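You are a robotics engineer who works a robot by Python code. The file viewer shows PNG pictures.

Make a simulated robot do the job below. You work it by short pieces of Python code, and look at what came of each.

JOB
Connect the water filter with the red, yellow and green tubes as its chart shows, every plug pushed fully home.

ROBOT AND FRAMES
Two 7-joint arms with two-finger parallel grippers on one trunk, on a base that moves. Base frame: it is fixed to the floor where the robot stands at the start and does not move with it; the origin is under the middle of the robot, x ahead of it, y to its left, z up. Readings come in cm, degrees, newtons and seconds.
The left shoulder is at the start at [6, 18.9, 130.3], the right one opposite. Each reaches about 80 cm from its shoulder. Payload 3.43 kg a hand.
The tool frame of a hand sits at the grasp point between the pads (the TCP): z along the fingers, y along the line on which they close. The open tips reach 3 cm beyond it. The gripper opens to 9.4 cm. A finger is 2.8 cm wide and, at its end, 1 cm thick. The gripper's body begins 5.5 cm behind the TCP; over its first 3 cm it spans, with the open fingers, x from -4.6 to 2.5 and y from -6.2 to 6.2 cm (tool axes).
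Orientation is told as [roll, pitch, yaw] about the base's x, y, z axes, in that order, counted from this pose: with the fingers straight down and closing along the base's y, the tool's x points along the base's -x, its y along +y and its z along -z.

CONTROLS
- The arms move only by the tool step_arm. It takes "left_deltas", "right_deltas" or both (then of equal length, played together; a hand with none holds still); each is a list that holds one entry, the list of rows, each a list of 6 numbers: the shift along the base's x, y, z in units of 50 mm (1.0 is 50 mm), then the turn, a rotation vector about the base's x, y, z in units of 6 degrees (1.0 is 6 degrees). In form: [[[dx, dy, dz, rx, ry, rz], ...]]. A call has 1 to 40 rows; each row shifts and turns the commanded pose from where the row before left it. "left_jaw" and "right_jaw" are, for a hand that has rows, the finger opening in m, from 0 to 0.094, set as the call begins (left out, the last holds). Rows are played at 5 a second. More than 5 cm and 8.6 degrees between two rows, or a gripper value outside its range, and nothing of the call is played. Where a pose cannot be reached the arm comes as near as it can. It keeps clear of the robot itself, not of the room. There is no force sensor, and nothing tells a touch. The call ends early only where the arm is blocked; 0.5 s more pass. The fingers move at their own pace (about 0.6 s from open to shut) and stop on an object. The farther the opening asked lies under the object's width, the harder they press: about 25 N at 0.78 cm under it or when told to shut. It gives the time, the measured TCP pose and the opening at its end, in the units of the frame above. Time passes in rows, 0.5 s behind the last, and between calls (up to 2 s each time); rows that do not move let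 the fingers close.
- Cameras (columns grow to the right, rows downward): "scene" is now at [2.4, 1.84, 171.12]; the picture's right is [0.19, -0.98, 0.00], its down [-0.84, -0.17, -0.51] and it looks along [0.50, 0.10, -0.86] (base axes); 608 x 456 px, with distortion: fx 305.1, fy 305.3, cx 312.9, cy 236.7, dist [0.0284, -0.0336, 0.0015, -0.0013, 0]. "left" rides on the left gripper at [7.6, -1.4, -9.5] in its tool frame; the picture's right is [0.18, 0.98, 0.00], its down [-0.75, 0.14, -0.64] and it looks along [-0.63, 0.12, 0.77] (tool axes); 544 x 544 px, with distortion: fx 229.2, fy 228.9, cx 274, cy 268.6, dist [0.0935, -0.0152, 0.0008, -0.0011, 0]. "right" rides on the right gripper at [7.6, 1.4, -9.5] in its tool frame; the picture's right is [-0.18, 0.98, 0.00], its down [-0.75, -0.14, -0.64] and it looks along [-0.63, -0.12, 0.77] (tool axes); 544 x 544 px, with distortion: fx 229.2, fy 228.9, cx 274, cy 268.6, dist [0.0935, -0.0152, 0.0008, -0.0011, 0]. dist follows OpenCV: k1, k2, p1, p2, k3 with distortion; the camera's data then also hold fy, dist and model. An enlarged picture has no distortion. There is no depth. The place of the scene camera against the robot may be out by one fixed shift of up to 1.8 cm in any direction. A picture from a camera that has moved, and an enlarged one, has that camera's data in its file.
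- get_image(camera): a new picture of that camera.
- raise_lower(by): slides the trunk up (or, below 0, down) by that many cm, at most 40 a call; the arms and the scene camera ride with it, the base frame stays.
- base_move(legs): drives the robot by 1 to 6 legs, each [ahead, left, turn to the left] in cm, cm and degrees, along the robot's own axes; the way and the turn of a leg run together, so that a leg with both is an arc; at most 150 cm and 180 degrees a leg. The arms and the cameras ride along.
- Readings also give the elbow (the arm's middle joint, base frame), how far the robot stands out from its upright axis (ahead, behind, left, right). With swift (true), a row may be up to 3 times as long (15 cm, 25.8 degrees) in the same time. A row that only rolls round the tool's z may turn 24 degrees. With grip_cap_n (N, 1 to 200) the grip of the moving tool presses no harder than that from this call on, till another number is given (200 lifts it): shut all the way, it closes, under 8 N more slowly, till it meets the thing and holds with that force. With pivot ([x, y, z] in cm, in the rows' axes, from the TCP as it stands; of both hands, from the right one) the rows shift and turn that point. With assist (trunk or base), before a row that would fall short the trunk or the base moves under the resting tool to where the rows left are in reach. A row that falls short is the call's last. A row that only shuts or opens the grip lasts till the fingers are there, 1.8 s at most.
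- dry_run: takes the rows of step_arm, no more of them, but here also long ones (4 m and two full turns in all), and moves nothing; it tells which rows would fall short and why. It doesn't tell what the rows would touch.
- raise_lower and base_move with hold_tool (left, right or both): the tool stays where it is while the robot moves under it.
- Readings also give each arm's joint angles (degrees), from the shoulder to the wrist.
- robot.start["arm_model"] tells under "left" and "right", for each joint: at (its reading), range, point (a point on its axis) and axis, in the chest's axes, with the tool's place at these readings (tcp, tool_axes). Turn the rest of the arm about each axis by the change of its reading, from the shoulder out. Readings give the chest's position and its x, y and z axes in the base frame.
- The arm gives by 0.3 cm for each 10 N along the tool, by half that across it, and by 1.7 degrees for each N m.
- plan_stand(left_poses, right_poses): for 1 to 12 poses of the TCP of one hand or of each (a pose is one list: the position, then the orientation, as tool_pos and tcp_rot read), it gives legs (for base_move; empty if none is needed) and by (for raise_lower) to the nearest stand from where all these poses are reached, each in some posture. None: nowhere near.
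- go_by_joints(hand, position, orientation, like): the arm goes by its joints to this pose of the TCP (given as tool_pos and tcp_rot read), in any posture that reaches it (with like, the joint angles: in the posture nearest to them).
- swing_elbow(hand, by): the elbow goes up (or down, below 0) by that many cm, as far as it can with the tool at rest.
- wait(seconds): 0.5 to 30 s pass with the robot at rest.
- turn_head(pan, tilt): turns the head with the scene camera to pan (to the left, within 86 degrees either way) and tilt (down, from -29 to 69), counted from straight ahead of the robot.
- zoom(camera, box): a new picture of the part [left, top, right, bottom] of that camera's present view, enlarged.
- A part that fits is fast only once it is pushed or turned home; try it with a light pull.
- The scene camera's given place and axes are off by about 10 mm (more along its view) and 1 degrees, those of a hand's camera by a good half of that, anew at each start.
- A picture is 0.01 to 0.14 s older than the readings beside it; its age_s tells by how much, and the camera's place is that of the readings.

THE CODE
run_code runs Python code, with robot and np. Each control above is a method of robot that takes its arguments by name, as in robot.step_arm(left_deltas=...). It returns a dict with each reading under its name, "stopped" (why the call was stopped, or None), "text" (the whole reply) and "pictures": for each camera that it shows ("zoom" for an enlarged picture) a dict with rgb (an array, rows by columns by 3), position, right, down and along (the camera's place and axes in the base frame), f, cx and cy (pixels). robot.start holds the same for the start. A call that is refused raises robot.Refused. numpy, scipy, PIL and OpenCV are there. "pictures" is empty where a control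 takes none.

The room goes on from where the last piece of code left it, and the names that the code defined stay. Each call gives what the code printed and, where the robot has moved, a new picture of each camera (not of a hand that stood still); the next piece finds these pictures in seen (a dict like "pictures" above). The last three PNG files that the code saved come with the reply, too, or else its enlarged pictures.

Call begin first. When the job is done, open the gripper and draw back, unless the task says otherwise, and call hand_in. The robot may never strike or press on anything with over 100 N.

Request:
begin()

```text
The code runs in /workdir/runs/start0.
t: 0.0
left_tool_pos: [26.26, 48.46, 107.27]
left_tcp_rot: [-0.2, 0.0, -0.1]
left_opening: 9.41
left_joint angles: [55.4, 27.0, 25.0, 104.8, 0.0, 23.2, -55.4]
left_elbow: [18.36, 36.82, 151.74]
right_tool_pos: [28.18, -4.73, 113.68]
right_tcp_rot: [-0.1, 0.1, 0.1]
right_opening: 9.39
right_joint angles: [-32.2, 6.9, 23.2, 128.0, 0.0, 22.0, 32.2]
right_elbow: [16.67, -12.03, 158.2]
trunk travel left (down, up): [-87.5, 11.5]
robot x, y, heading: [-0.07, -0.02, -0.1]
stands out: [33.6, 23.0, 54.6, 27.8]
chest position: [0.09, 0.16, 130.21]
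chest axes: [[1.0, 0.0, -0.0008], [0.0, 1.0, -0.0013], [0.0008, 0.0013, 1.0]]
head pan, tilt: [11.1, 59.4]
at 0 s; pictures: scene, right, left
```

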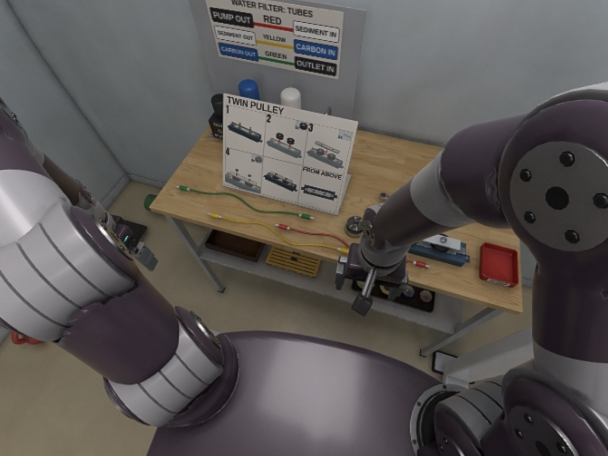

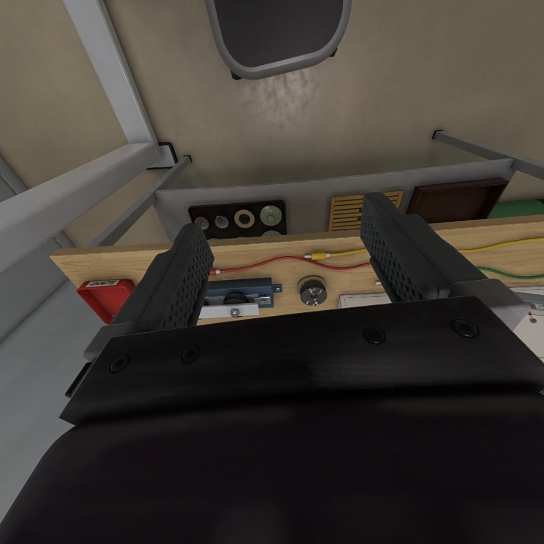

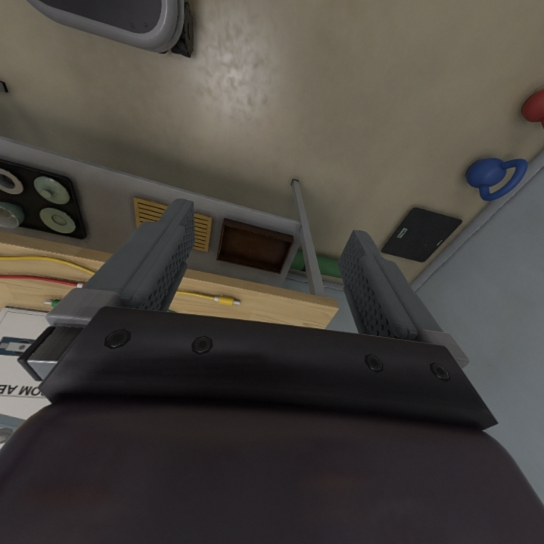

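```python
from PIL import Image
import json
print({k:v for k,v in robot.start.items() if k not in('pictures','text')})
z=robot.zoom(camera='scene',box=[170,0,400,170]); Image.fromarray(z['pictures']['zoom']['rgb']).save('a.png')
z=robot.zoom(camera='scene',box=[140,100,380,280]); Image.fromarray(z['pictures']['zoom']['rgb']).save('b.png')
z=robot.zoom(camera='scene',box=[320,150,540,320]); Image.fromarray(z['pictures']['zoom']['rgb']).save('c.png')
print({k:v for k,v in z['pictures']['zoom'].items() if k!='rgb'})
print({k:v for k,v in robot.start['pictures']['scene'].items() if k!='rgb'})
```

```text
{'stopped': None, 't': 0.0, 'left_tool_pos': [26.26, 48.46, 107.27], 'left_tcp_rot': [-0.2, 0.0, -0.1], 'left_opening': 9.41, 'left_joint angles': [55.4, 27.0, 25.0, 104.8, 0.0, 23.2, -55.4], 'left_elbow': [18.36, 36.82, 151.74], 'right_tool_pos': [28.18, -4.73, 113.68], 'right_tcp_rot': [-0.1, 0.1, 0.1], 'right_opening': 9.39, 'right_joint angles': [-32.2, 6.9, 23.2, 128.0, 0.0, 22.0, 32.2], 'right_elbow': [16.67, -12.03, 158.2], 'trunk travel left (down, up)': [-87.5, 11.5], 'robot x, y, heading': [-0.07, -0.02, -0.1], 'stands out': [33.6, 23.0, 54.6, 27.8], 'chest position': [0.09, 0.16, 130.21], 'chest axes': [[1.0, 0.0, -0.0008], [0.0, 1.0, -0.0013], [0.0008, 0.0013, 1.0]], 'head pan, tilt': [11.1, 59.4], 'arm_model': {'left': {'at': [55.41, 27.0, 25.0, 104.79, -0.03, 23.18, -55.39], 'range': [[-129.0, 129.0], [-18.0, 155.0], [-26.0, 95.0], [2.0, 147.0], [-164.0, 164.0], [-115.0, 55.0], [-172.0, 172.0]], 'point': [[5.91, 18.72, -9.93], [5.9, 18.71, 0.07], [9.98, 24.63, 14.23], [18.29, 36.68, 21.29], [22.04, 42.12, 14.71], [26.17, 48.1, -2.19], [26.17, 48.11, -9.19]], 'axis': [[-0.0008, -0.0013, 1.0], [-0.8232, 0.5677, 0.0001], [-0.8232, 0.5677, 0.0001], [-0.8232, 0.5677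, 0.0001], [-0.2244, -0.3255, 0.9185], [-0.823, 0.5681, 0.0003], [-0.0008, -0.0017, 1.0]], 'slides': [False, False, False, False, False, False, False], 'tcp': [26.18, 48.14, -22.69], 'tool_axes': [[-1.0, 0.0001, -0.0008], [0.0, 1.0, 0.0017], [0.0008, 0.0017, -1.0]]}, 'right': {'at': [-32.23, 6.86, 23.16, 128.01, 0.0, 21.96, 32.23], 'range': [[-129.0, 129.0], [-18.0, 155.0], [-26.0, 95.0], [2.0, 147.0], [-164.0, 164.0], [-115.0, 55.0], [-172.0, 172.0]], 'point': [[5.91, -19.04, -9.98], [5.9, -19.05, 0.02], [7.49, -18.06, 15.78], [16.74, -12.24, 27.81], [22.21, -8.79, 21.09], [28.04, -5.1, 4.04], [28.05, -5.09, -2.96]], 'axis': [[0.0008, 0.0013, -1.0], [-0.5333, 0.8459, 0.0007], [-0.5333, 0.8459, 0.0007], [-0.5333, 0.8459, 0.0007], [0.3171, 0.2007, -0.9269], [-0.5333, 0.8459, 0.0007], [0.0009, 0.0014, -1.0]], 'slides': [False, False, False, False, False, False, False], 'tcp': [28.06, -5.07, -16.46], 'tool_axes': [[-1.0, 0.0001, -0.0009], [0.0001, 1.0, 0.0014], [0.0009, 0.0014, -1.0]]}}}
{'position': array([  2.4 ,   1.84, 171.12]), 'right': array([ 0.1917, -0.9814,  0.0011]), 'down': array([-0.845 , -0.1657, -0.5084]), 'along': array([ 0.4991,  0.0965, -0.8611]), 'f': 816.7, 'cx': -9.5, 'cy': 232.1, 'age_s': 0.042}
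{'position': array([  2.4 ,   1.84, 171.12]), 'right': array([ 0.1917, -0.9814,  0.0011]), 'down': array([-0.845 , -0.1657, -0.5084]), 'along': array([ 0.4991,  0.0965, -0.8611]), 'f': 305.1, 'cx': 312.9, 'cy': 236.7, 'fy': 305.3, 'dist': array([ 0.0284, -0.0336,  0.0015, -0.0013,  0.    ]), 'model': 'radial', 'age_s': 0.042}
at 0 s; pictures: a.png, b.png, c.png
```

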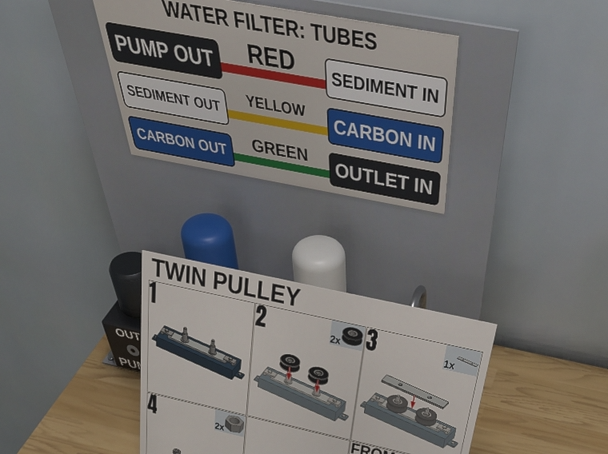

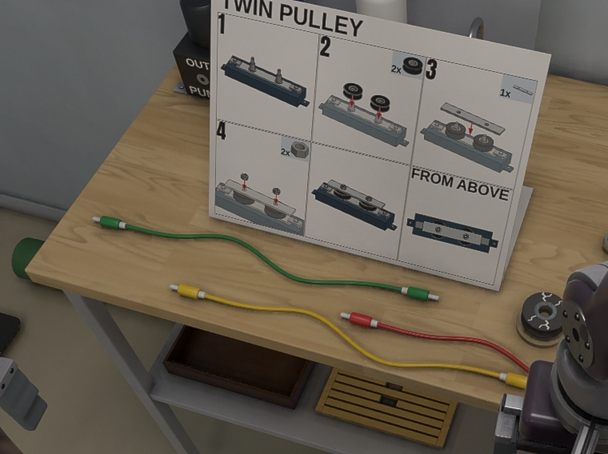

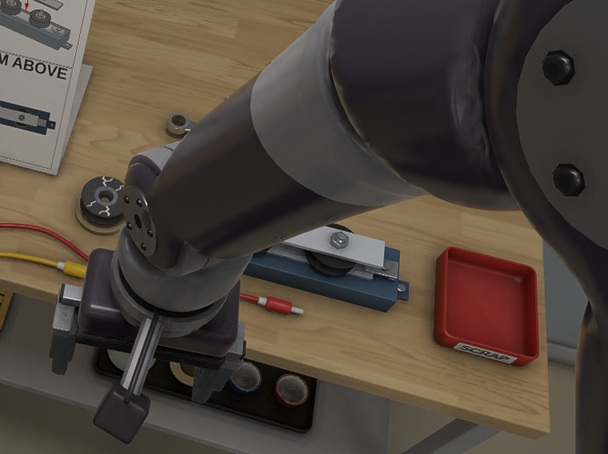

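```python
import cv2
from scipy.spatial.transform import Rotation as Rot
def undist(pic,uv):
    uv=np.array(uv,float).reshape(-1,2)
    fy=pic.get('fy',pic['f'])
    K=np.array([[pic['f'],0,pic['cx']],[0,fy,pic['cy']],[0,0,1]])
    d=pic.get('dist',None)
    if d is None: d=np.zeros(5)
    return cv2.undistortPointsIter(uv.reshape(-1,1,2),K,np.array(d,float),None,None,(cv2.TERM_CRITERIA_COUNT|cv2.TERM_CRITERIA_EPS,50,1e-9)).reshape(-1,2)
def ray(pic,uv):
    n=undist(pic,uv)[0]
    d=n[0]*np.array(pic['right'])+n[1]*np.array(pic['down'])+np.array(pic['along'])
    return np.array(pic['position'],float),d/np.linalg.norm(d)
def onz(pic,uv,z):
    o,d=ray(pic,uv); return o+d*(z-o[2])/d[2]
def onplane(pic,uv,p,n):
    o,d=ray(pic,uv); return o+d*np.dot(np.array(p)-o,n)/np.dot(d,n)
def tri(*obs):
    A=np.zeros((3,3));b=np.zeros(3);rs=[]
    for pic,uv in obs:
        o,d=ray(pic,uv);M=np.eye(3)-np.outer(d,d);A+=M;b+=M@o;rs.append((o,d))
    p=np.linalg.solve(A,b)
    return p,[round(float(np.linalg.norm(np.cross(p-o,d))),2) for o,d in rs]
def proj(pic,P):
    P=np.array(P,float).reshape(-1,3)-np.array(pic['position'])
    c=np.stack([P@pic['right'],P@pic['down'],P@pic['along']],1)
    fy=pic.get('fy',pic['f'])
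    K=np.array([[pic['f'],0,pic['cx']],[0,fy,pic['cy']],[0,0,1]])
    d=pic.get('dist',None)
    if d is None: d=np.zeros(5)
    return cv2.projectPoints(c,np.zeros(3),np.zeros(3),K,np.array(d,float))[0].reshape(-1,2)
def save(pic,name,scale=1):
    im=Image.fromarray(pic['rgb'] if isinstance(pic,dict) else pic)
    if scale!=1: im=im.resize((int(im.width*scale),int(im.height*scale)),Image.LANCZOS)
    im.save(name)
def snap(cam): return robot.get_image(camera=cam)['pictures'][cam]
def zoom(cam,box): return robot.zoom(camera=cam,box=[int(b) for b in box])['pictures']['zoom']
S0=robot.start['pictures']
ims=[]
for pan,tilt in [(60,45),(-60,50),(10,35)]:
    r=robot.turn_head(pan=pan,tilt=tilt)
    ims.append(snap('scene'))
for i,p in enumerate(ims): save(p,f'{"abc"[i]}.png')
print(r['text'])
```

```text
t: 5.8
left_tool_pos: [26.27, 48.45, 107.26]
left_tcp_rot: [-0.2, 0.1, -0.1]
left_opening: 9.41
left_joint angles: [55.4, 27.1, 25.0, 104.7, 0.0, 23.3, -55.4]
left_elbow: [18.36, 36.82, 151.74]
right_tool_pos: [28.19, -4.73, 113.66]
right_tcp_rot: [-0.1, 0.2, 0.1]
right_opening: 9.39
right_joint angles: [-32.2, 6.9, 23.2, 128.0, -0.1, 22.0, 32.3]
right_elbow: [16.53, -12.12, 158.24]
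trunk travel left (down, up): [-87.5, 11.5]
robot x, y, heading: [-0.07, -0.02, -0.1]
stands out: [33.6, 23.0, 54.6, 27.8]
chest position: [0.09, 0.16, 130.21]
chest axes: [[1.0, 0.0, -0.0008], [0.0, 1.0, -0.0013], [0.0008, 0.0013, 1.0]]
head pan, tilt: [9.9, 34.9]
at 6 s; pictures: scene, a.png, b.png, c.png
```

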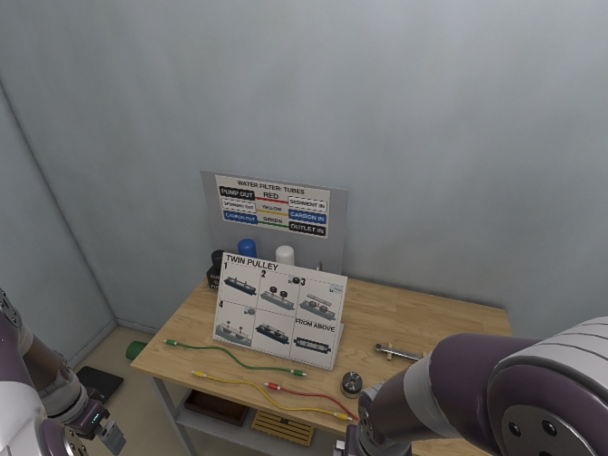

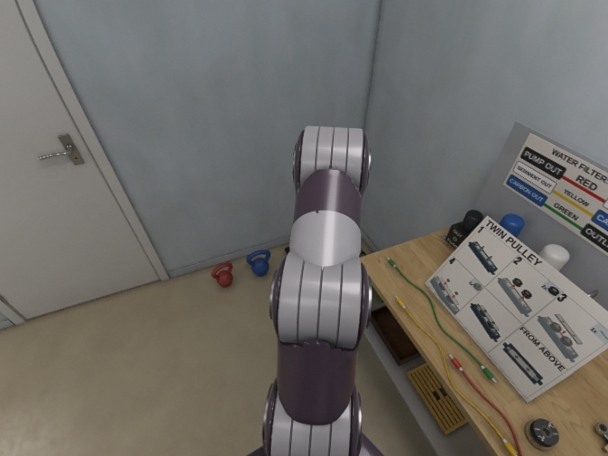

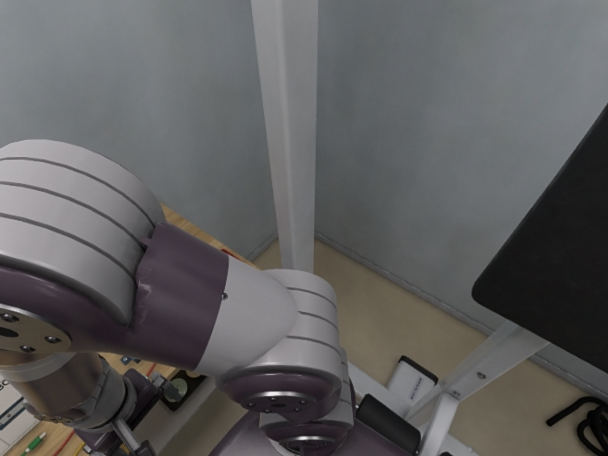

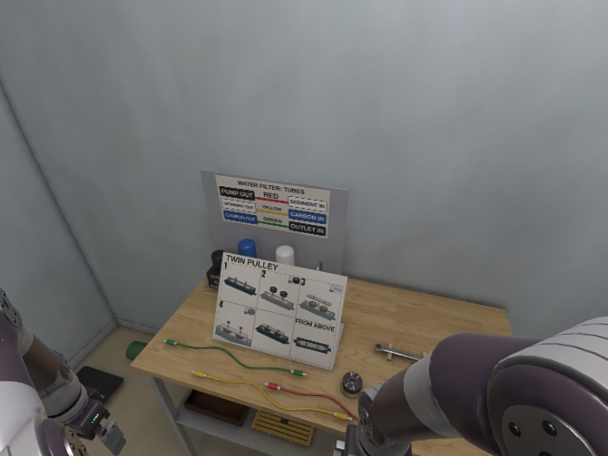

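```python
print(tri((S0['scene'],(150,207)),(S0['left'],(338,306))))
print(tri((S0['scene'],(214,216)),(S0['left'],(226,300))))
print(tri((S0['scene'],(420,264)),(S0['right'],(216,272))))
print(tri((S0['scene'],(354,224)),(S0['right'],(313,292))))
print(tri((S0['scene'],(521,311)),(S0['right'],(50,252))))
for nm,uv in dict(postfoot=(440,362),legR=(423,353),legL=(221,290),wallcorner=(130,178)).items(): print(nm,onz(S0['scene'],uv,0))
print(onz(S0['right'],(165,152),0),onz(S0['right'],(187,158),0),onz(S0['right'],(438,134),0))
for uv in [(300,270),(290,50),(400,380),(470,290),(608,100)]:
    print(uv,ray(ims[1],uv))
```

```text
(array([52.05484979, 67.05104651, 86.10816978]), [0.83, 0.83])
(array([51.78312631, 44.25138907, 88.06982508]), [0.28, 0.28])
(array([ 49.01851543, -21.94895967,  86.35606517]), [0.99, 0.99])
(array([58.35044507, -1.29715326, 87.36083601]), [0.27, 0.27])
(array([ 40.51114041, -52.46449301,  83.70700486]), [0.27, 0.27])
postfoot [ 39.93650941 -58.7173183    0.        ]
legR [ 42.72409906 -49.96041715   0.        ]
legL [55.53121445 67.0534029   0.        ]
wallcorner [124.83496326 161.23616796   0.        ]
[ 40.7952505  -60.30697731   0.        ] [ 44.84269434 -51.22834825   0.        ] [57.38203217 65.0000937   0.        ]
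(300, 270) (array([ -0.94,  -8.29, 172.64]), array([ 0.314603  , -0.46138774, -0.82954584]))
(290, 50) (array([ -0.94,  -8.29, 172.64]), array([ 0.52882305, -0.78712456, -0.3174604 ]))
(400, 380) (array([ -0.94,  -8.29, 172.64]), array([-0.09025599, -0.34408407, -0.93459082]))
(470, 290) (array([ -0.94,  -8.29, 172.64]), array([-0.16557089, -0.61585683, -0.77026401]))
(608, 100) (array([ -0.94,  -8.29, 172.64]), array([-0.24036641, -0.91724825, -0.31761554]))
at 6 s; pictures: none, as the robot has not moved
```

```python
for uv in [(222,186),(338,215),(351,175),(208,137)]: print(uv,onz(S0['scene'],uv,85.5))
def st(r):
    for k in ['stopped','t','left_tool_pos','left_tcp_rot','left_opening','left_joint angles','left_elbow','right_tool_pos','right_tcp_rot','right_opening','right_joint angles','right_elbow','robot x, y, heading','chest position']:
        if k in r: print(k,r[k],end='; ')
    print()
r=robot.raise_lower(by=10)
r=robot.base_move(legs=[[0,28,-5.5]])
r=robot.turn_head(pan=0,tilt=50)
st(r)
S1=snap('scene')
z=zoom('scene',[200,120,420,285]);save(z,'a.png')
```

```text
(222, 186) [66.54333101 47.59313227 85.5       ]
(338, 215) [62.0800897   4.69664624 85.5       ]
(351, 175) [80.74273196  2.67847059 85.5       ]
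(208, 137) [89.55501112 61.62660024 85.5       ]
stopped None; t 11.5; left_tool_pos [32.47, 73.86, 117.4]; left_tcp_rot [-0.2, 0.0, -5.9]; left_opening 9.41; left_joint angles [55.4, 27.2, 24.7, 104.9, 0.0, 23.3, -55.4]; left_elbow [23.55, 63.02, 161.44]; right_tool_pos [28.98, 20.72, 123.71]; right_tcp_rot [-0.2, 0.0, -5.8]; right_opening 9.39; right_joint angles [-32.3, 6.9, 23.1, 128.0, -0.1, 22.2, 32.4]; right_elbow [16.9, 14.68, 167.97]; robot x, y, heading [1.45, 27.9, -5.8]; chest position [1.48, 28.38, 140.23];
at 11 s; pictures: scene, right, left, a.png
```

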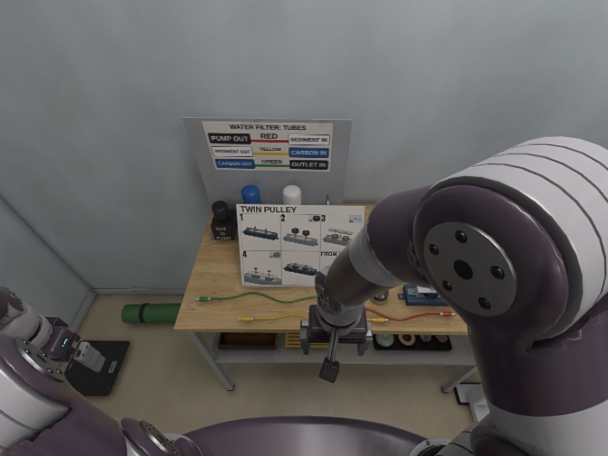

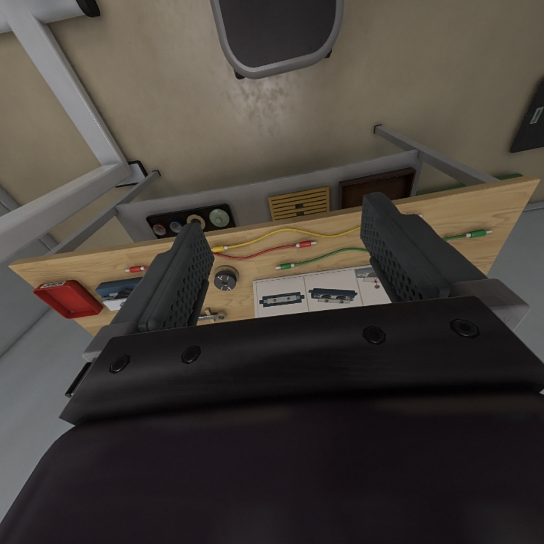

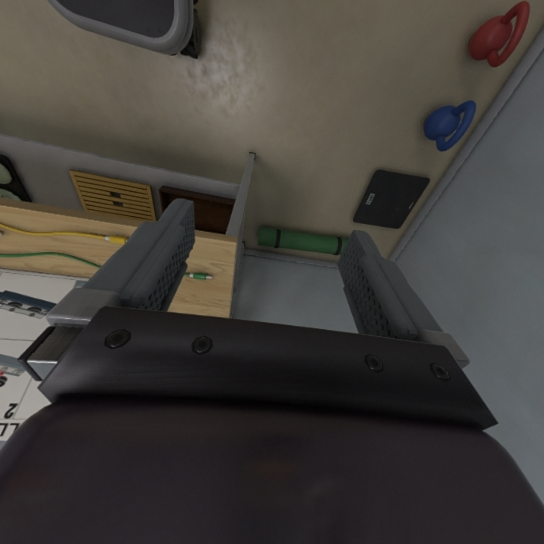

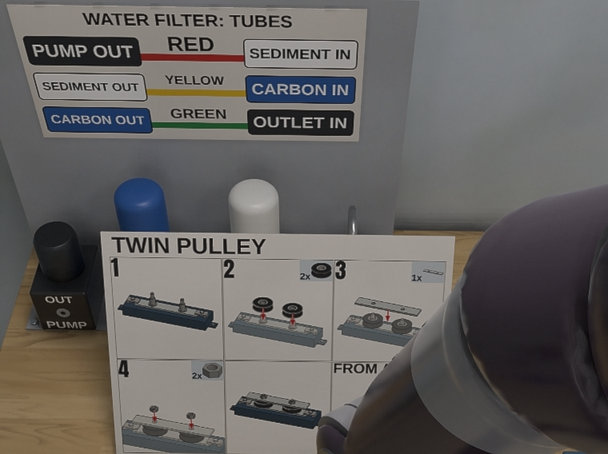

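```python
A=S0['scene'];B=S1
pts=dict(signTL=((223,93.5),(236,204)),signTR=((358,122),(364.5,205.5)),signBL=((222,186),(242,286)),tabFL=((150,207),(174,329)),
 pumpsock=((220,132),(223,233)),bluetop=((248,84),(251,189)),whitetop=((291,93),(292,190)),chartBL=((218,57),(215,170)),chartBR=((339,79),(329,171)),boardTR=((366,11),(352,120)),greenL=((178,187),(196,299)))
for k,(a,b) in pts.items():
    p,e=tri((A,a),(B,b));print(k,p.round(1),e)
R1=seen['right']
print(onz(R1,(285,78),20),onz(R1,(285,78),30),onz(R1,(238,76),3),onz(R1,(330,55),3))
```

```text
signTL [ 81.9  45.9 111.5] [0.31, 0.31]
signTR [ 77.    3.2 111.5] [0.34, 0.34]
signBL [66.3 47.7 85.3] [0.34, 0.34]
tabFL [53.  69.6 84.2] [0.64, 0.64]
pumpsock [89.8 55.9 88.6] [0.16, 0.16]
bluetop [ 92.6  41.7 108.4] [0.29, 0.29]
whitetop [ 91.6  26.8 107.7] [0.4, 0.4]
chartBL [101.9  54.9 110.9] [0.29, 0.29]
chartBR [ 98.8  12.  109.8] [0.53, 0.53]
boardTR [ 96.3   5.8 131.4] [0.3, 0.3]
greenL [63.9 64.2 83.6] [0.5, 0.5]
[25.64737465 25.6747711  20.        ] [25.30454242 25.44064366 30.        ] [20.14113744  7.16730075  3.        ] [25.02147733 45.02262644  3.        ]
at 11 s; pictures: none, as the robot has not moved
```

```python
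R0=np.diag([-1.,1,-1])
def Rof(rpy): return Rot.from_euler('xyz',rpy,degrees=True).as_matrix()@R0
def rpyof(R): return Rot.from_matrix(R@R0).as_euler('xyz',degrees=True)
last={}
def upd(r):
    last.update({k:v for k,v in r.items() if k not in('pictures','text')}); return r
def pose(h): return np.array(last[h+'_tool_pos'],float),Rof(last[h+'_tcp_rot'])
def rows_to(p0,Ra,p1,Rb,step=2.5,rstep=5.0,n=None):
    dp=np.array(p1,float)-p0; rv=Rot.from_matrix(Rb@Ra.T).as_rotvec(degrees=True)
    if n is None: n=int(max(1,np.ceil(np.linalg.norm(dp)/step),np.ceil(np.linalg.norm(rv)/rstep)))
    return [list(np.r_[dp/5/n,rv/6/n]) for _ in range(n)]
def short(h):
    print(h,last[h+'_tool_pos'],last[h+'_tcp_rot'],'open',last[h+'_opening'],'q',last[h+'_joint angles'],'stopped',last['stopped'],'t',last['t'])
def play(h,rows,jaw=None,**kw):
    r=None
    for i in range(0,len(rows),40):
        a={h+'_deltas':[[[float(x) for x in row] for row in rows[i:i+40]]]}
        if jaw is not None: a[h+'_jaw']=jaw
        r=upd(robot.step_arm(**a,**kw))
        if r['stopped']: print('STOP',r['stopped']); break
    return r
def move(h,p=None,R=None,jaw=None,step=2.5,rstep=5.0,quiet=False,**kw):
    p0,Ra=pose(h)
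    if p is None: p=p0
    if R is None: R=Ra
    R=np.array(R,float)
    if R.shape==(3,): R=Rof(R)
    r=play(h,rows_to(p0,Ra,p,R,step,rstep),jaw,**kw)
    if not quiet: short(h)
    return r
def dry(h,wps):
    p0,Ra=pose(h);rows=[]
    for p,R in wps:
        R=np.array(R,float)
        if R.shape==(3,): R=Rof(R)
        rows+=rows_to(p0,Ra,p,R,step=12,rstep=20);p0,Ra=np.array(p,float),R
    r=robot.dry_run(**{h+'_deltas':[[[float(x) for x in row] for row in rows]]});print(r['text']);return r
r=upd(robot.base_move(legs=[[14,0,0]]));st(r);print(r['stands out'])
dry('left',[([72,70,122],[0,0,-45]),([84,60,122],[0,0,-95])])
```

```text
stopped None; t 13.5; left_tool_pos [46.32, 72.29, 117.39]; left_tcp_rot [-0.1, 0.1, -5.9]; left_opening 9.41; left_joint angles [55.4, 27.1, 24.7, 104.9, 0.0, 23.3, -55.4]; left_elbow [37.33, 61.47, 161.0]; right_tool_pos [42.79, 19.19, 123.72]; right_tcp_rot [-0.1, 0.0, -6.1]; right_opening 9.39; right_joint angles [-32.3, 6.8, 23.1, 128.0, -0.1, 22.2, 32.4]; right_elbow [30.53, 13.09, 168.12]; robot x, y, heading [15.08, 26.87, -6.0]; chest position [15.41, 26.92, 140.16]; 
[33.7, 25.4, 54.7, 27.7]
left hand would fall short: row 3, 4, 5, 6 (row 3: joint 6 at its end (1 is at the shoulder); short by 2.7 cm and 4.0 degrees; no clear posture reaches the last pose from here; it does with the base 20.0 cm ahead and 0.0 to the left; it does with the tool turned by [19.0, -23.0, 0.0] degrees about the base axes; with assist the robot looks for a place from which the rows are in reach)
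at 13 s; pictures: scene, right, left
```

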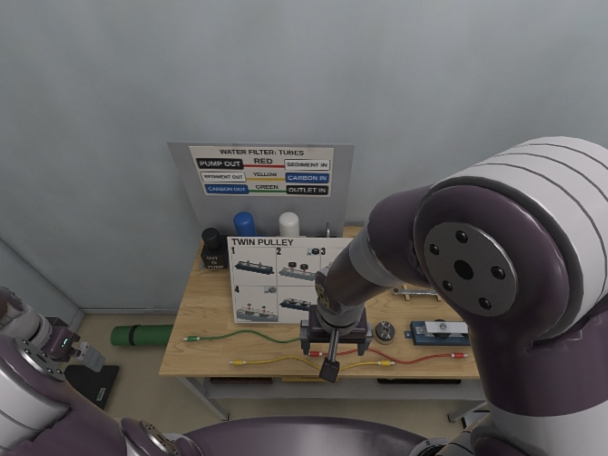

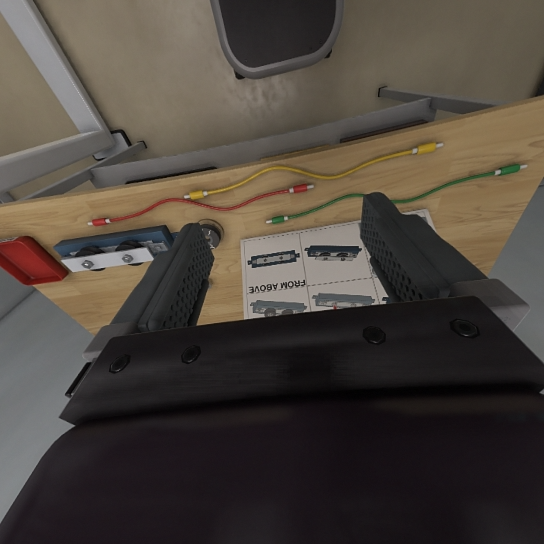

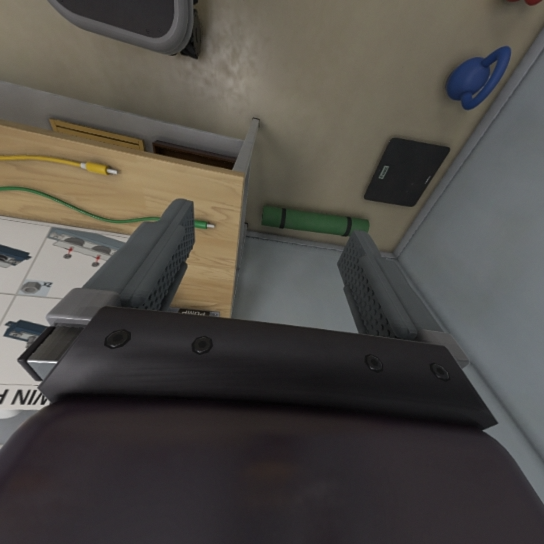

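```python
from scipy.optimize import least_squares
AM=robot.start['arm_model']
def fk_local(h,q,allpts=False):
    m=AM[h];R=np.eye(3);t=np.zeros(3);pts=[]
    for i in range(7):
        a=np.array(m['axis'][i]);a=a/np.linalg.norm(a);p=np.array(m['point'][i])
        pts.append(R@p+t)
        Ri=Rot.from_rotvec(a*np.radians(q[i]-m['at'][i])).as_matrix()
        t=R@(p-Ri@p)+t;R=R@Ri
    P=R@np.array(m['tcp'])+t;RR=R@np.array(m['tool_axes']).T
    return (P,RR,pts) if allpts else (P,RR)
def chest(): return np.array(last['chest position']),np.array(last['chest axes']).T
def ik(h,p,R,ch=None,q0=None,tries=6,seed=0):
    R=np.array(R,float)
    if R.shape==(3,): R=Rof(R)
    c,C=chest() if ch is None else (np.array(ch[:3],float),Rot.from_euler('z',ch[3],degrees=True).as_matrix())
    pl=C.T@(np.array(p)-c);Rl=C.T@R
    rg=np.array(AM[h]['range']);rng=np.random.default_rng(seed);out=[]
    def f(q):
        P,RR=fk_local(h,q)
        return np.r_[P-pl,Rot.from_matrix(RR@Rl.T).as_rotvec(degrees=True)*0.3,0.002*(q[1]-30-q[2]*0.5)]
    for k in range(tries):
        qi=np.array(last[h+'_joint angles'] if q0 is None else q0,float) if k==0 else rng.uniform(rg[:,0]*.7,rg[:,1]*.7)
        qi=np.clip(qi,rg[:,0]+.1,rg[:,1]-.1)
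        s=least_squares(f,qi,bounds=(rg[:,0],rg[:,1]),max_nfev=60)
        e=np.linalg.norm(s.fun[:6])
        if e<0.2 and not any(np.abs(s.x-o)[[0,4,5,6]].max()<15 for o in out): out.append(s.x)
    return [o.round(0) for o in out]
c,C=chest();P,RR=fk_local('left',last['left_joint angles']);print(c+C@P,rpyof(C@RR))
print(ik('left',[74,66,103],[0,-30,-60],ch=[16.5,40,128,-6]))
print(ik('left',[74,66,103],[0,-30,-60],ch=[15.4,27,128,-6]))
```

```text
[ 46.42435838  72.07628904 117.4336192 ] [-0.00958754  0.03504529 -5.93624269]
[array([  27.,   46.,   32.,   63.,   45.,   44., -115.]), array([  27.,   46.,   32.,   63., -135.,  -44.,   65.])]
[array([  39.,   61.,   43.,    9., -148.,  -71.,   75.])]
at 13 s; pictures: none, as the robot has not moved
```

```python
r=upd(robot.base_move(legs=[[0,12,0]]))
r=upd(robot.raise_lower(by=-10));st(r)
d=dry('left',[([72,70,106],[0,-30,-60])])
if 'fall short' not in d['text']:
    move('left',[72,70,106],[0,-30,-60])
    L1=snap('left');save(L1,'a.png',1.6)
```

```text
stopped None; t 17.1; left_tool_pos [47.66, 84.03, 107.41]; left_tcp_rot [0.0, 0.0, -6.0]; left_opening 9.41; left_joint angles [55.4, 27.2, 24.6, 104.8, -0.1, 23.4, -55.4]; left_elbow [38.32, 73.35, 151.66]; right_tool_pos [43.99, 30.93, 113.82]; right_tcp_rot [-0.1, 0.1, -6.1]; right_opening 9.39; right_joint angles [-32.4, 6.8, 23.2, 127.8, -0.1, 22.3, 32.5]; right_elbow [31.74, 25.08, 158.42]; robot x, y, heading [16.26, 38.66, -6.0]; chest position [16.52, 38.75, 130.22]; 
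every row is in reach
left [71.89, 69.97, 105.88] [0.1, -29.9, -60.3] open 9.41 q [33.4, 47.8, 23.7, 69.6, 43.4, 46.4, -120.3] stopped None t 20.6
at 21 s; pictures: scene, right, left, a.png
```

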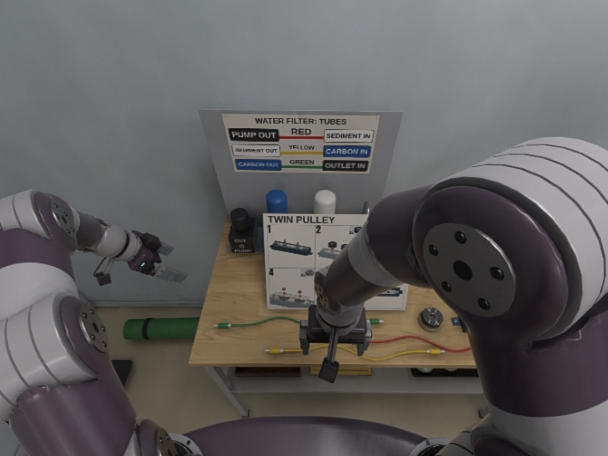

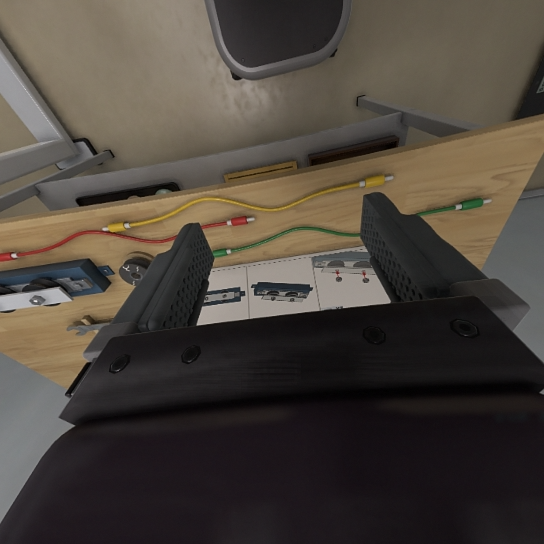

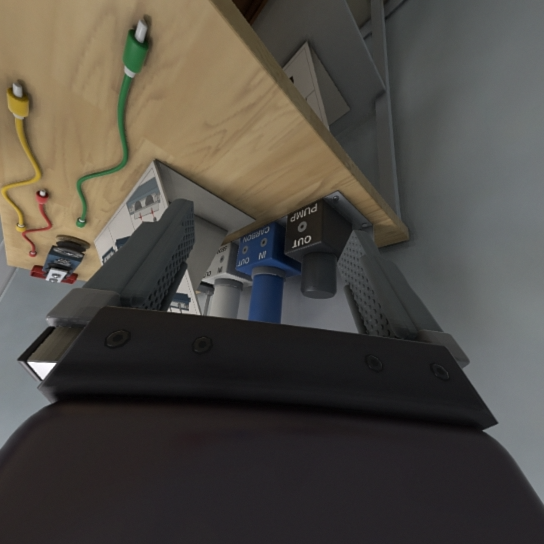

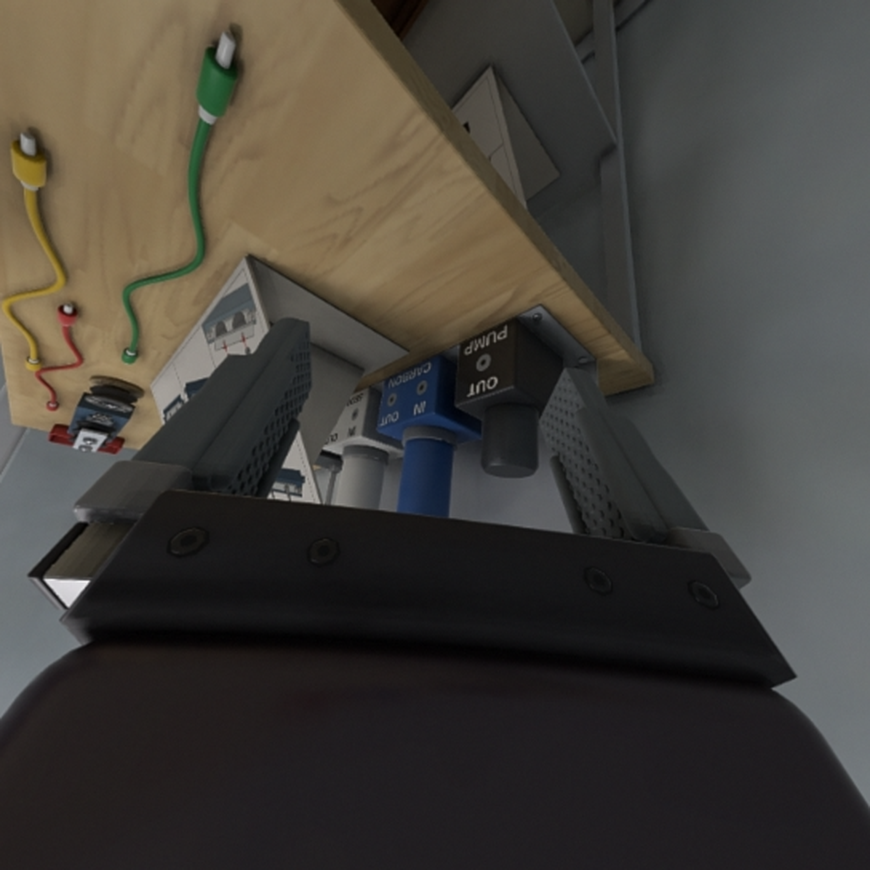

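```python
Z1=zoom('left',[140,140,380,380]);save(np.ascontiguousarray(Z1['rgb'][::-1,::-1]),'a.png',1.6)
Z2=zoom('left',[90,0,190,100]);save(Z2,'b.png')
Z3=zoom('left',[240,20,380,160]);save(Z3,'c.png')
```

```text
at 21 s; pictures: a.png, b.png, c.png
```

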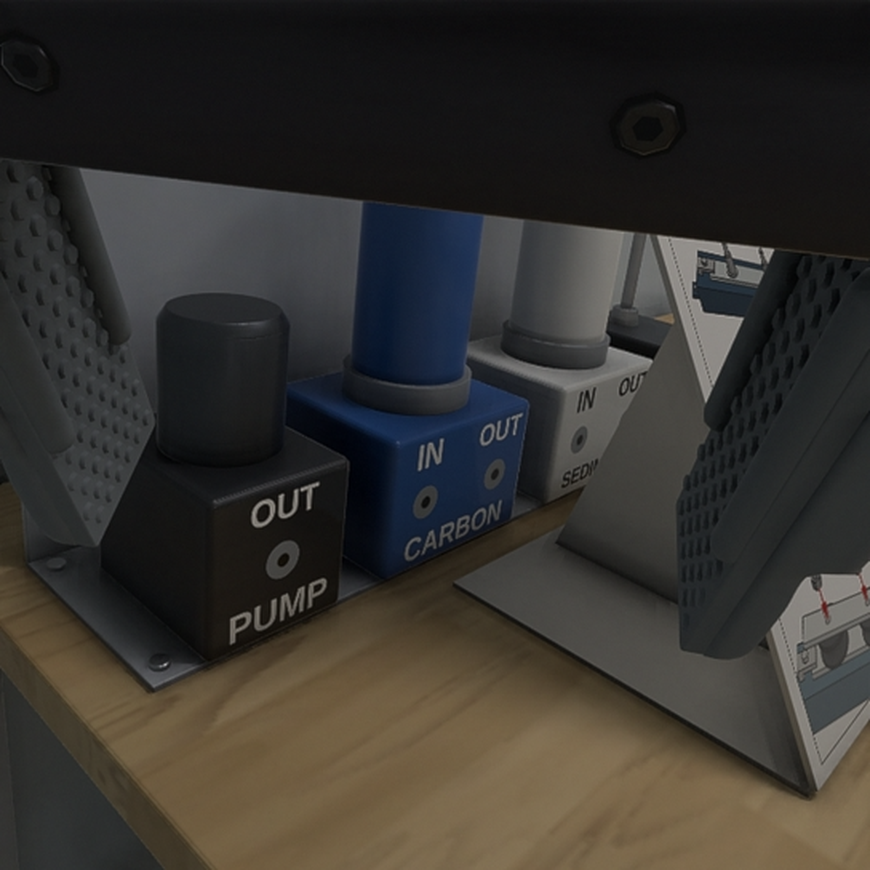

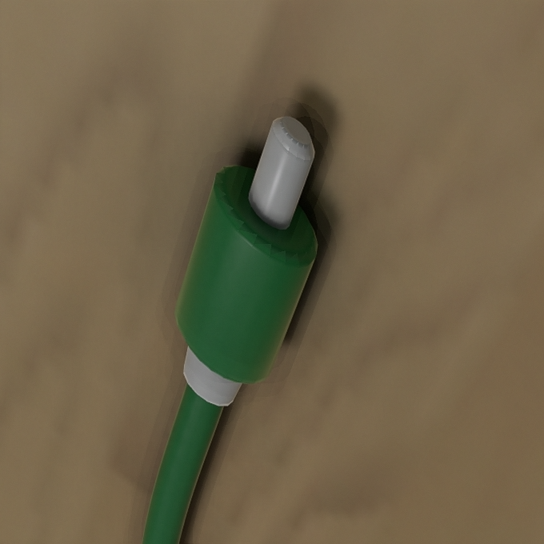

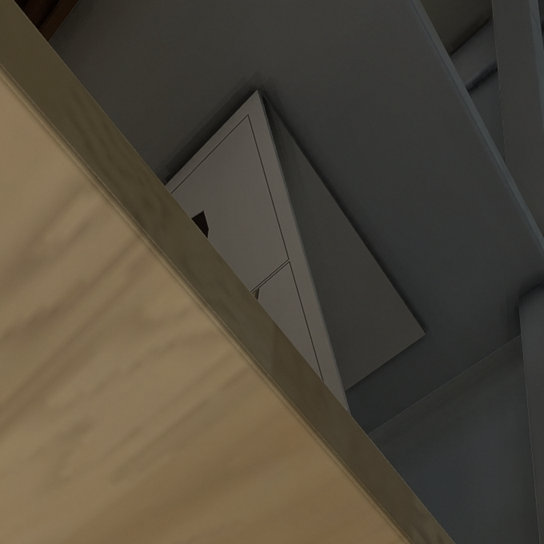

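```python
YAW=-6.0
def Tm(): return Rot.from_euler('z',YAW,degrees=True).as_matrix()
def toT(p): return Tm().T@np.array(p,float)
def toB(p): return Tm()@np.array(p,float)
def view(h,box=None):
    p=snap(h) if box is None else zoom(h,box)
    p['tcp']=pose(h);p['hand']=h
    return p
for p in (L1,Z1,Z2): p['tcp']=pose('left');p['hand']='left'
def flip(p): return np.ascontiguousarray(p['rgb'][::-1,::-1])
S2=snap('scene')
d=dry('left',[([78,68,104],[0,-30,-90])])
if 'fall short' not in d['text']:
    move('left',[78,68,104],[0,-30,-90])
    L2=view('left');Z4=view('left',[130,90,380,340]);save(flip(Z4),'a.png',1.6)
```

```text
left hand would fall short: row 1, 2 (row 1: joint 6 at its end (1 is at the shoulder); short by 0.5 cm and 2.0 degrees; another posture of the arm reaches the last pose; with assist the robot looks for a place from which the rows are in reach)
at 21 s; pictures: scene
```

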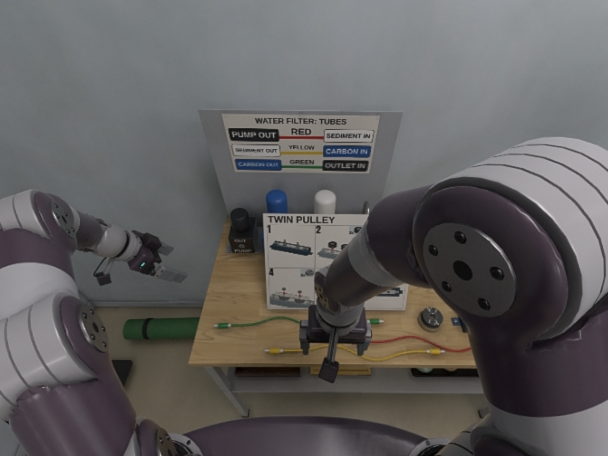

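```python
move('left',[70,72,108],[0,-30,-60])
r=upd(robot.base_move(legs=[[6,0,0]]));st(r)
d=dry('left',[([80,68,104],[0,-30,-85])])
if 'fall short' not in d['text']:
    move('left',[80,68,104],[0,-30,-85])
    L2=view('left');Z4=view('left',[130,90,380,340]);save(flip(Z4),'a.png',1.6)
```

```text
left [70.04, 72.13, 108.09] [0.2, -29.9, -60.3] open 9.41 q [36.9, 43.7, 24.0, 72.5, 41.7, 48.5, -121.7] stopped None t 21.5
stopped None; t 23.1; left_tool_pos [75.77, 71.6, 108.18]; left_tcp_rot [-0.4, -30.3, -59.4]; left_opening 9.41; left_joint angles [37.1, 43.7, 24.0, 72.5, 42.1, 48.8, -121.5]; left_elbow [53.24, 69.91, 144.67]; right_tool_pos [49.89, 30.41, 113.81]; right_tcp_rot [-0.1, 0.1, -6.0]; right_opening 9.39; right_joint angles [-32.6, 6.6, 23.2, 128.0, -0.1, 22.1, 32.7]; right_elbow [37.6, 24.18, 157.97]; robot x, y, heading [22.12, 37.97, -6.0]; chest position [22.56, 38.1, 130.3]; 
left hand would fall short: row 2 (row 2: joint 6 at its end (1 is at the shoulder); short by 2.6 cm and 9.0 degrees; another posture of the arm reaches the last pose; with assist the robot looks for a place from which the rows are in reach)
at 23 s; pictures: scene, right, left
```

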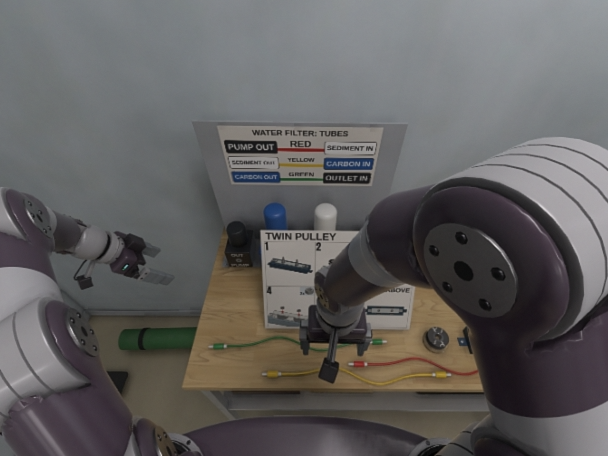

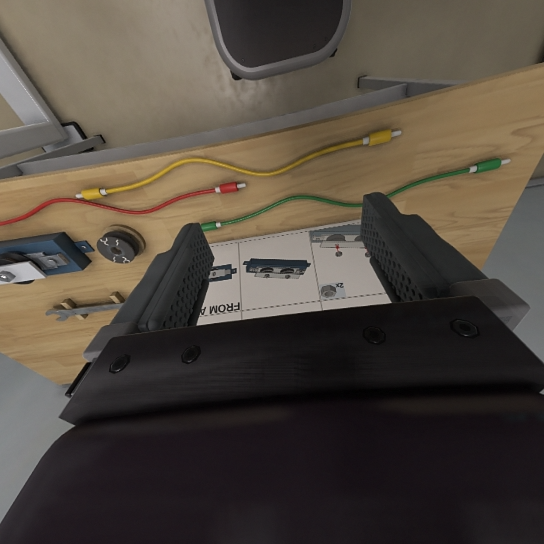

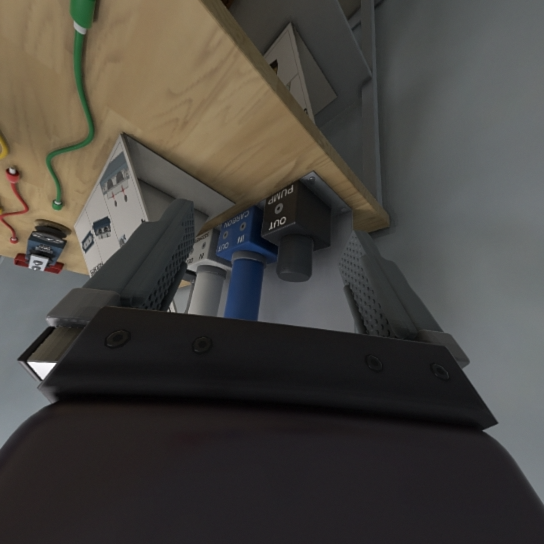

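```python
L1b=seen['left'];L1b['tcp']=pose('left');L1b['hand']='left'
S3=seen['scene']
for cz in (130,140):
  for tgt in ([80,64,104],[82,66,106]):
    print(cz,tgt,ik('left',tgt,[0,-30,-80],ch=[22.5,38,cz,-6]))
def Raxes(z,y):
    z=np.array(z,float);z/=np.linalg.norm(z);y=np.array(y,float);y=y-z*(y@z);y/=np.linalg.norm(y)
    return np.stack([np.cross(y,z),y,z],1)
for ang in (30,20):
 for sgn in (1,-1):
  a=np.radians(ang)
  Rg=Tm()@Raxes([-np.sin(a),0,-np.cos(a)],[sgn*np.cos(a),0,-sgn*np.sin(a)])
  for ch in ([22.5,38,141,-6],[24,25,141,-6],[22.5,15,141,-6]):
    print(ang,sgn,ch,ik('right',[78,24.5,109],Rg,ch=ch,tries=8))
```

```text
130 [80, 64, 104] [array([  27.,   63.,    7.,   67.,   37.,   55., -126.]), array([  27.,   51.,   41.,   37., -146.,  -62.,   60.])]
130 [82, 66, 106] [array([  28.,   55.,   42.,   21., -149.,  -71.,   65.])]
140 [80, 64, 104] [array([  27.,   72.,   26.,   39.,   37.,   55., -126.]), array([  27.,   70.,   48.,    7., -147.,  -64.,   62.])]
140 [82, 66, 106] [array([  28.,   76.,   36.,    8., -148.,  -69.,   64.])]
30 1 [22.5, 38, 141, -6] []
30 1 [24, 25, 141, -6] []
30 1 [22.5, 15, 141, -6] []
30 -1 [22.5, 38, 141, -6] []
30 -1 [24, 25, 141, -6] []
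30 -1 [22.5, 15, 141, -6] []
20 1 [22.5, 38, 141, -6] []
20 1 [24, 25, 141, -6] []
20 1 [22.5, 15, 141, -6] []
20 -1 [22.5, 38, 141, -6] []
20 -1 [24, 25, 141, -6] []
20 -1 [22.5, 15, 141, -6] []
at 23 s; pictures: none, as the robot has not moved
```

```python
def ik_all(h,p,R,ch=None,n2=30):
    """semi-analytic IK: returns list of (margin,q)"""
    R=np.array(R,float)
    if R.shape==(3,): R=Rof(R)
    c,C=chest() if ch is None else (np.array(ch[:3],float),Rot.from_euler('z',ch[3],degrees=True).as_matrix())
    pl=C.T@(np.array(p,float)-c);Rl=C.T@R
    G=GEO[h];rg=np.array(AM[h]['range'])
    W=pl-G['lw']*Rl[:,2];d=W-G['sh']
    az=np.degrees(np.arctan2(d[1],d[0]));q1=(az-G['az0'])*G['s1']
    r=np.hypot(d[0],d[1]);zz=d[2];out=[]
    for q3 in np.linspace(rg[2,0],rg[2,1],n2):
        # planar angles measured from up toward forward
        v=G['l1']*np.array([np.sin(G['a1']),np.cos(G['a1'])])+G['l2']*np.array([np.sin(G['a2']+np.radians(q3)),np.cos(G['a2']+np.radians(q3))])
        L=np.linalg.norm(v);av=np.arctan2(v[0],v[1]);D=np.hypot(r,zz)
        cc=(L*L+D*D-G['l3']**2)/(2*L*D)
        if abs(cc)>1: continue
        aU=np.arctan2(r,zz)-np.arccos(cc);q2=np.degrees(aU-av)
        e=L*np.array([np.sin(aU),np.cos(aU)]);aF=np.arctan2(r-e[0],zz-e[1])%(2*np.pi)
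        q4=np.degrees(aF-G['a3'])-q2-q3
        q=np.array([q1,q2,q3,q4,0,0,0.])
        _,R4=fk_local(h,q)   # tool axes at zero wrist
        E=Rot.from_matrix(R4.T@Rl).as_euler('ZYZ',degrees=True)
        for a,b,g in ((E[0],E[1],E[2]),(E[0]+180,-E[1],E[2]+180)):
            qq=q.copy();w=lambda x:(x+180)%360-180
            qq[4:]=[w(a)*G['s5'],b*G['s6'],w(g)*G['s7']]
            m=np.minimum(qq-rg[:,0],rg[:,1]-qq).min()
            out.append((m,qq))
    out.sort(key=lambda t:-t[0]);return out
GEO={}
for h in ('left','right'):
    P,RR,pts=fk_local(h,np.zeros(7),True);print(h,P.round(2),RR.round(2),np.round(pts,2))
    ang=lambda v:np.arctan2(v[0],v[2])
    G=dict(sh=pts[1],lw=np.linalg.norm(P-pts[5]),az0=0.,s1=1 if h=='left' else -1,l1=np.linalg.norm(pts[2]-pts[1]),l2=np.linalg.norm(pts[3]-pts[2]),l3=np.linalg.norm(pts[5]-pts[3]),a1=ang(pts[2]-pts[1]),a2=ang(pts[3]-pts[2]),a3=ang(pts[5]-pts[3]))
    for j,k,ax in ((4,'s5',2),(5,'s6',1),(6,'s7',2)):
        q=np.zeros(7);q[j]=10;_,R2=fk_local(h,q);rv=Rot.from_matrix(RR.T@R2).as_rotvec(degrees=True);G[k]=np.sign(rv[ax]);print(rv.round(1))
    GEO[h]=G
o=ik_all('left',*pose('left'));print(o[:2]);c,C=chest();P,RR=fk_local('left',o[0][1]);print(c+C@P,rpyof(C@RR))
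o=ik_all('right',*pose('right'));print(o[:2]);P,RR=fk_local('right',o[0][1]);print(c+C@P,rpyof(C@RR))
```

```text
left [ 5.87 18.61 79.38] [[ 1.  0. -0.]
 [-0.  1. -0.]
 [ 0.  0.  1.]] [[ 5.91 18.72 -9.93]
 [ 5.9  18.71  0.07]
 [ 5.89 18.69 15.95]
 [ 9.35 18.67 31.83]
 [ 5.88 18.66 40.48]
 [ 5.87 18.63 58.88]
 [ 5.87 18.63 65.88]]
[  0.   0. -10.]
[-0. 10.  0.]
[ -0.  -0. -10.]
right [  5.84 -19.16  79.32] [[ 1. -0. -0.]
 [ 0.  1. -0.]
 [ 0.  0.  1.]] [[ 5.910e+00 -1.904e+01 -9.980e+00]
 [ 5.900e+00 -1.905e+01  2.000e-02]
 [ 5.890e+00 -1.907e+01  1.589e+01]
 [ 9.340e+00 -1.909e+01  3.177e+01]
 [ 5.860e+00 -1.911e+01  4.043e+01]
 [ 5.850e+00 -1.913e+01  5.882e+01]
 [ 5.840e+00 -1.914e+01  6.582e+01]]
[ 0.  0. 10.]
[ 0. 10.  0.]
[ 0.  0. 10.]
[(np.float64(27.580324879067234), array([  37.30634189,   53.80266905,    3.20689655,   85.85537868,
       -136.41967512,  -47.10705075,   56.0029935 ])), (np.float64(27.330863955060067), array([  37.30634189,   51.7865844 ,    7.37931034,   83.30674673,
       -136.66913604,  -47.39180007,   56.37048089]))]
[ 75.77475064  71.621573   108.21782541] [ -0.39497345 -30.30013961 -59.40376435]
[(np.float64(21.758576158486473), array([-32.86931976,   3.75857616,  28.24137931, 124.57941049,
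        -0.1863252 ,  23.49207221,  33.04216629])), (np.float64(19.885307571833167), array([-32.86931976,   6.38667929,  24.06896552, 127.11469243,
        -0.19386481,  22.50110608,  33.05035194]))]
[ 49.88892209  30.40311486 113.82703278] [-0.10170951  0.09888788 -6.00051942]
at 23 s; pictures: none, as the robot has not moved
```

```python
def best(h,p,R,ch=None,branch=None):
    o=ik_all(h,p,R,ch)
    if branch=='n': o=[x for x in o if abs(x[1][4])<90]
    if branch=='f': o=[x for x in o if abs(x[1][4])>=90]
    return (round(o[0][0]),o[0][1].round(0).tolist()) if o else None
def fz(x,y,s=1.6,n=544): return (n-1-((x+.5)/s-.5),n-1-((y+.5)/s-.5))
print(best('left',[79,62,104],[0,-25,-72],branch='n'))
d=dry('left',[([79,63,104],[0,-25,-72])])
if 'fall short' not in d['text']:
    move('left',[79,63,104],[0,-25,-72])
    L2=view('left');Z4=view('left',[100,70,380,350]);save(flip(Z4),'a.png',1.6)
```

```text
(13, [23.0, 66.0, -9.0, 88.0, 39.0, 42.0, -120.0])
every row is in reach
left [79.15, 62.82, 103.89] [0.2, -24.9, -72.0] open 9.41 q [23.9, 51.1, 22.8, 66.8, 36.4, 45.1, -117.4] stopped None t 24.5
at 25 s; pictures: scene, left, a.png
```

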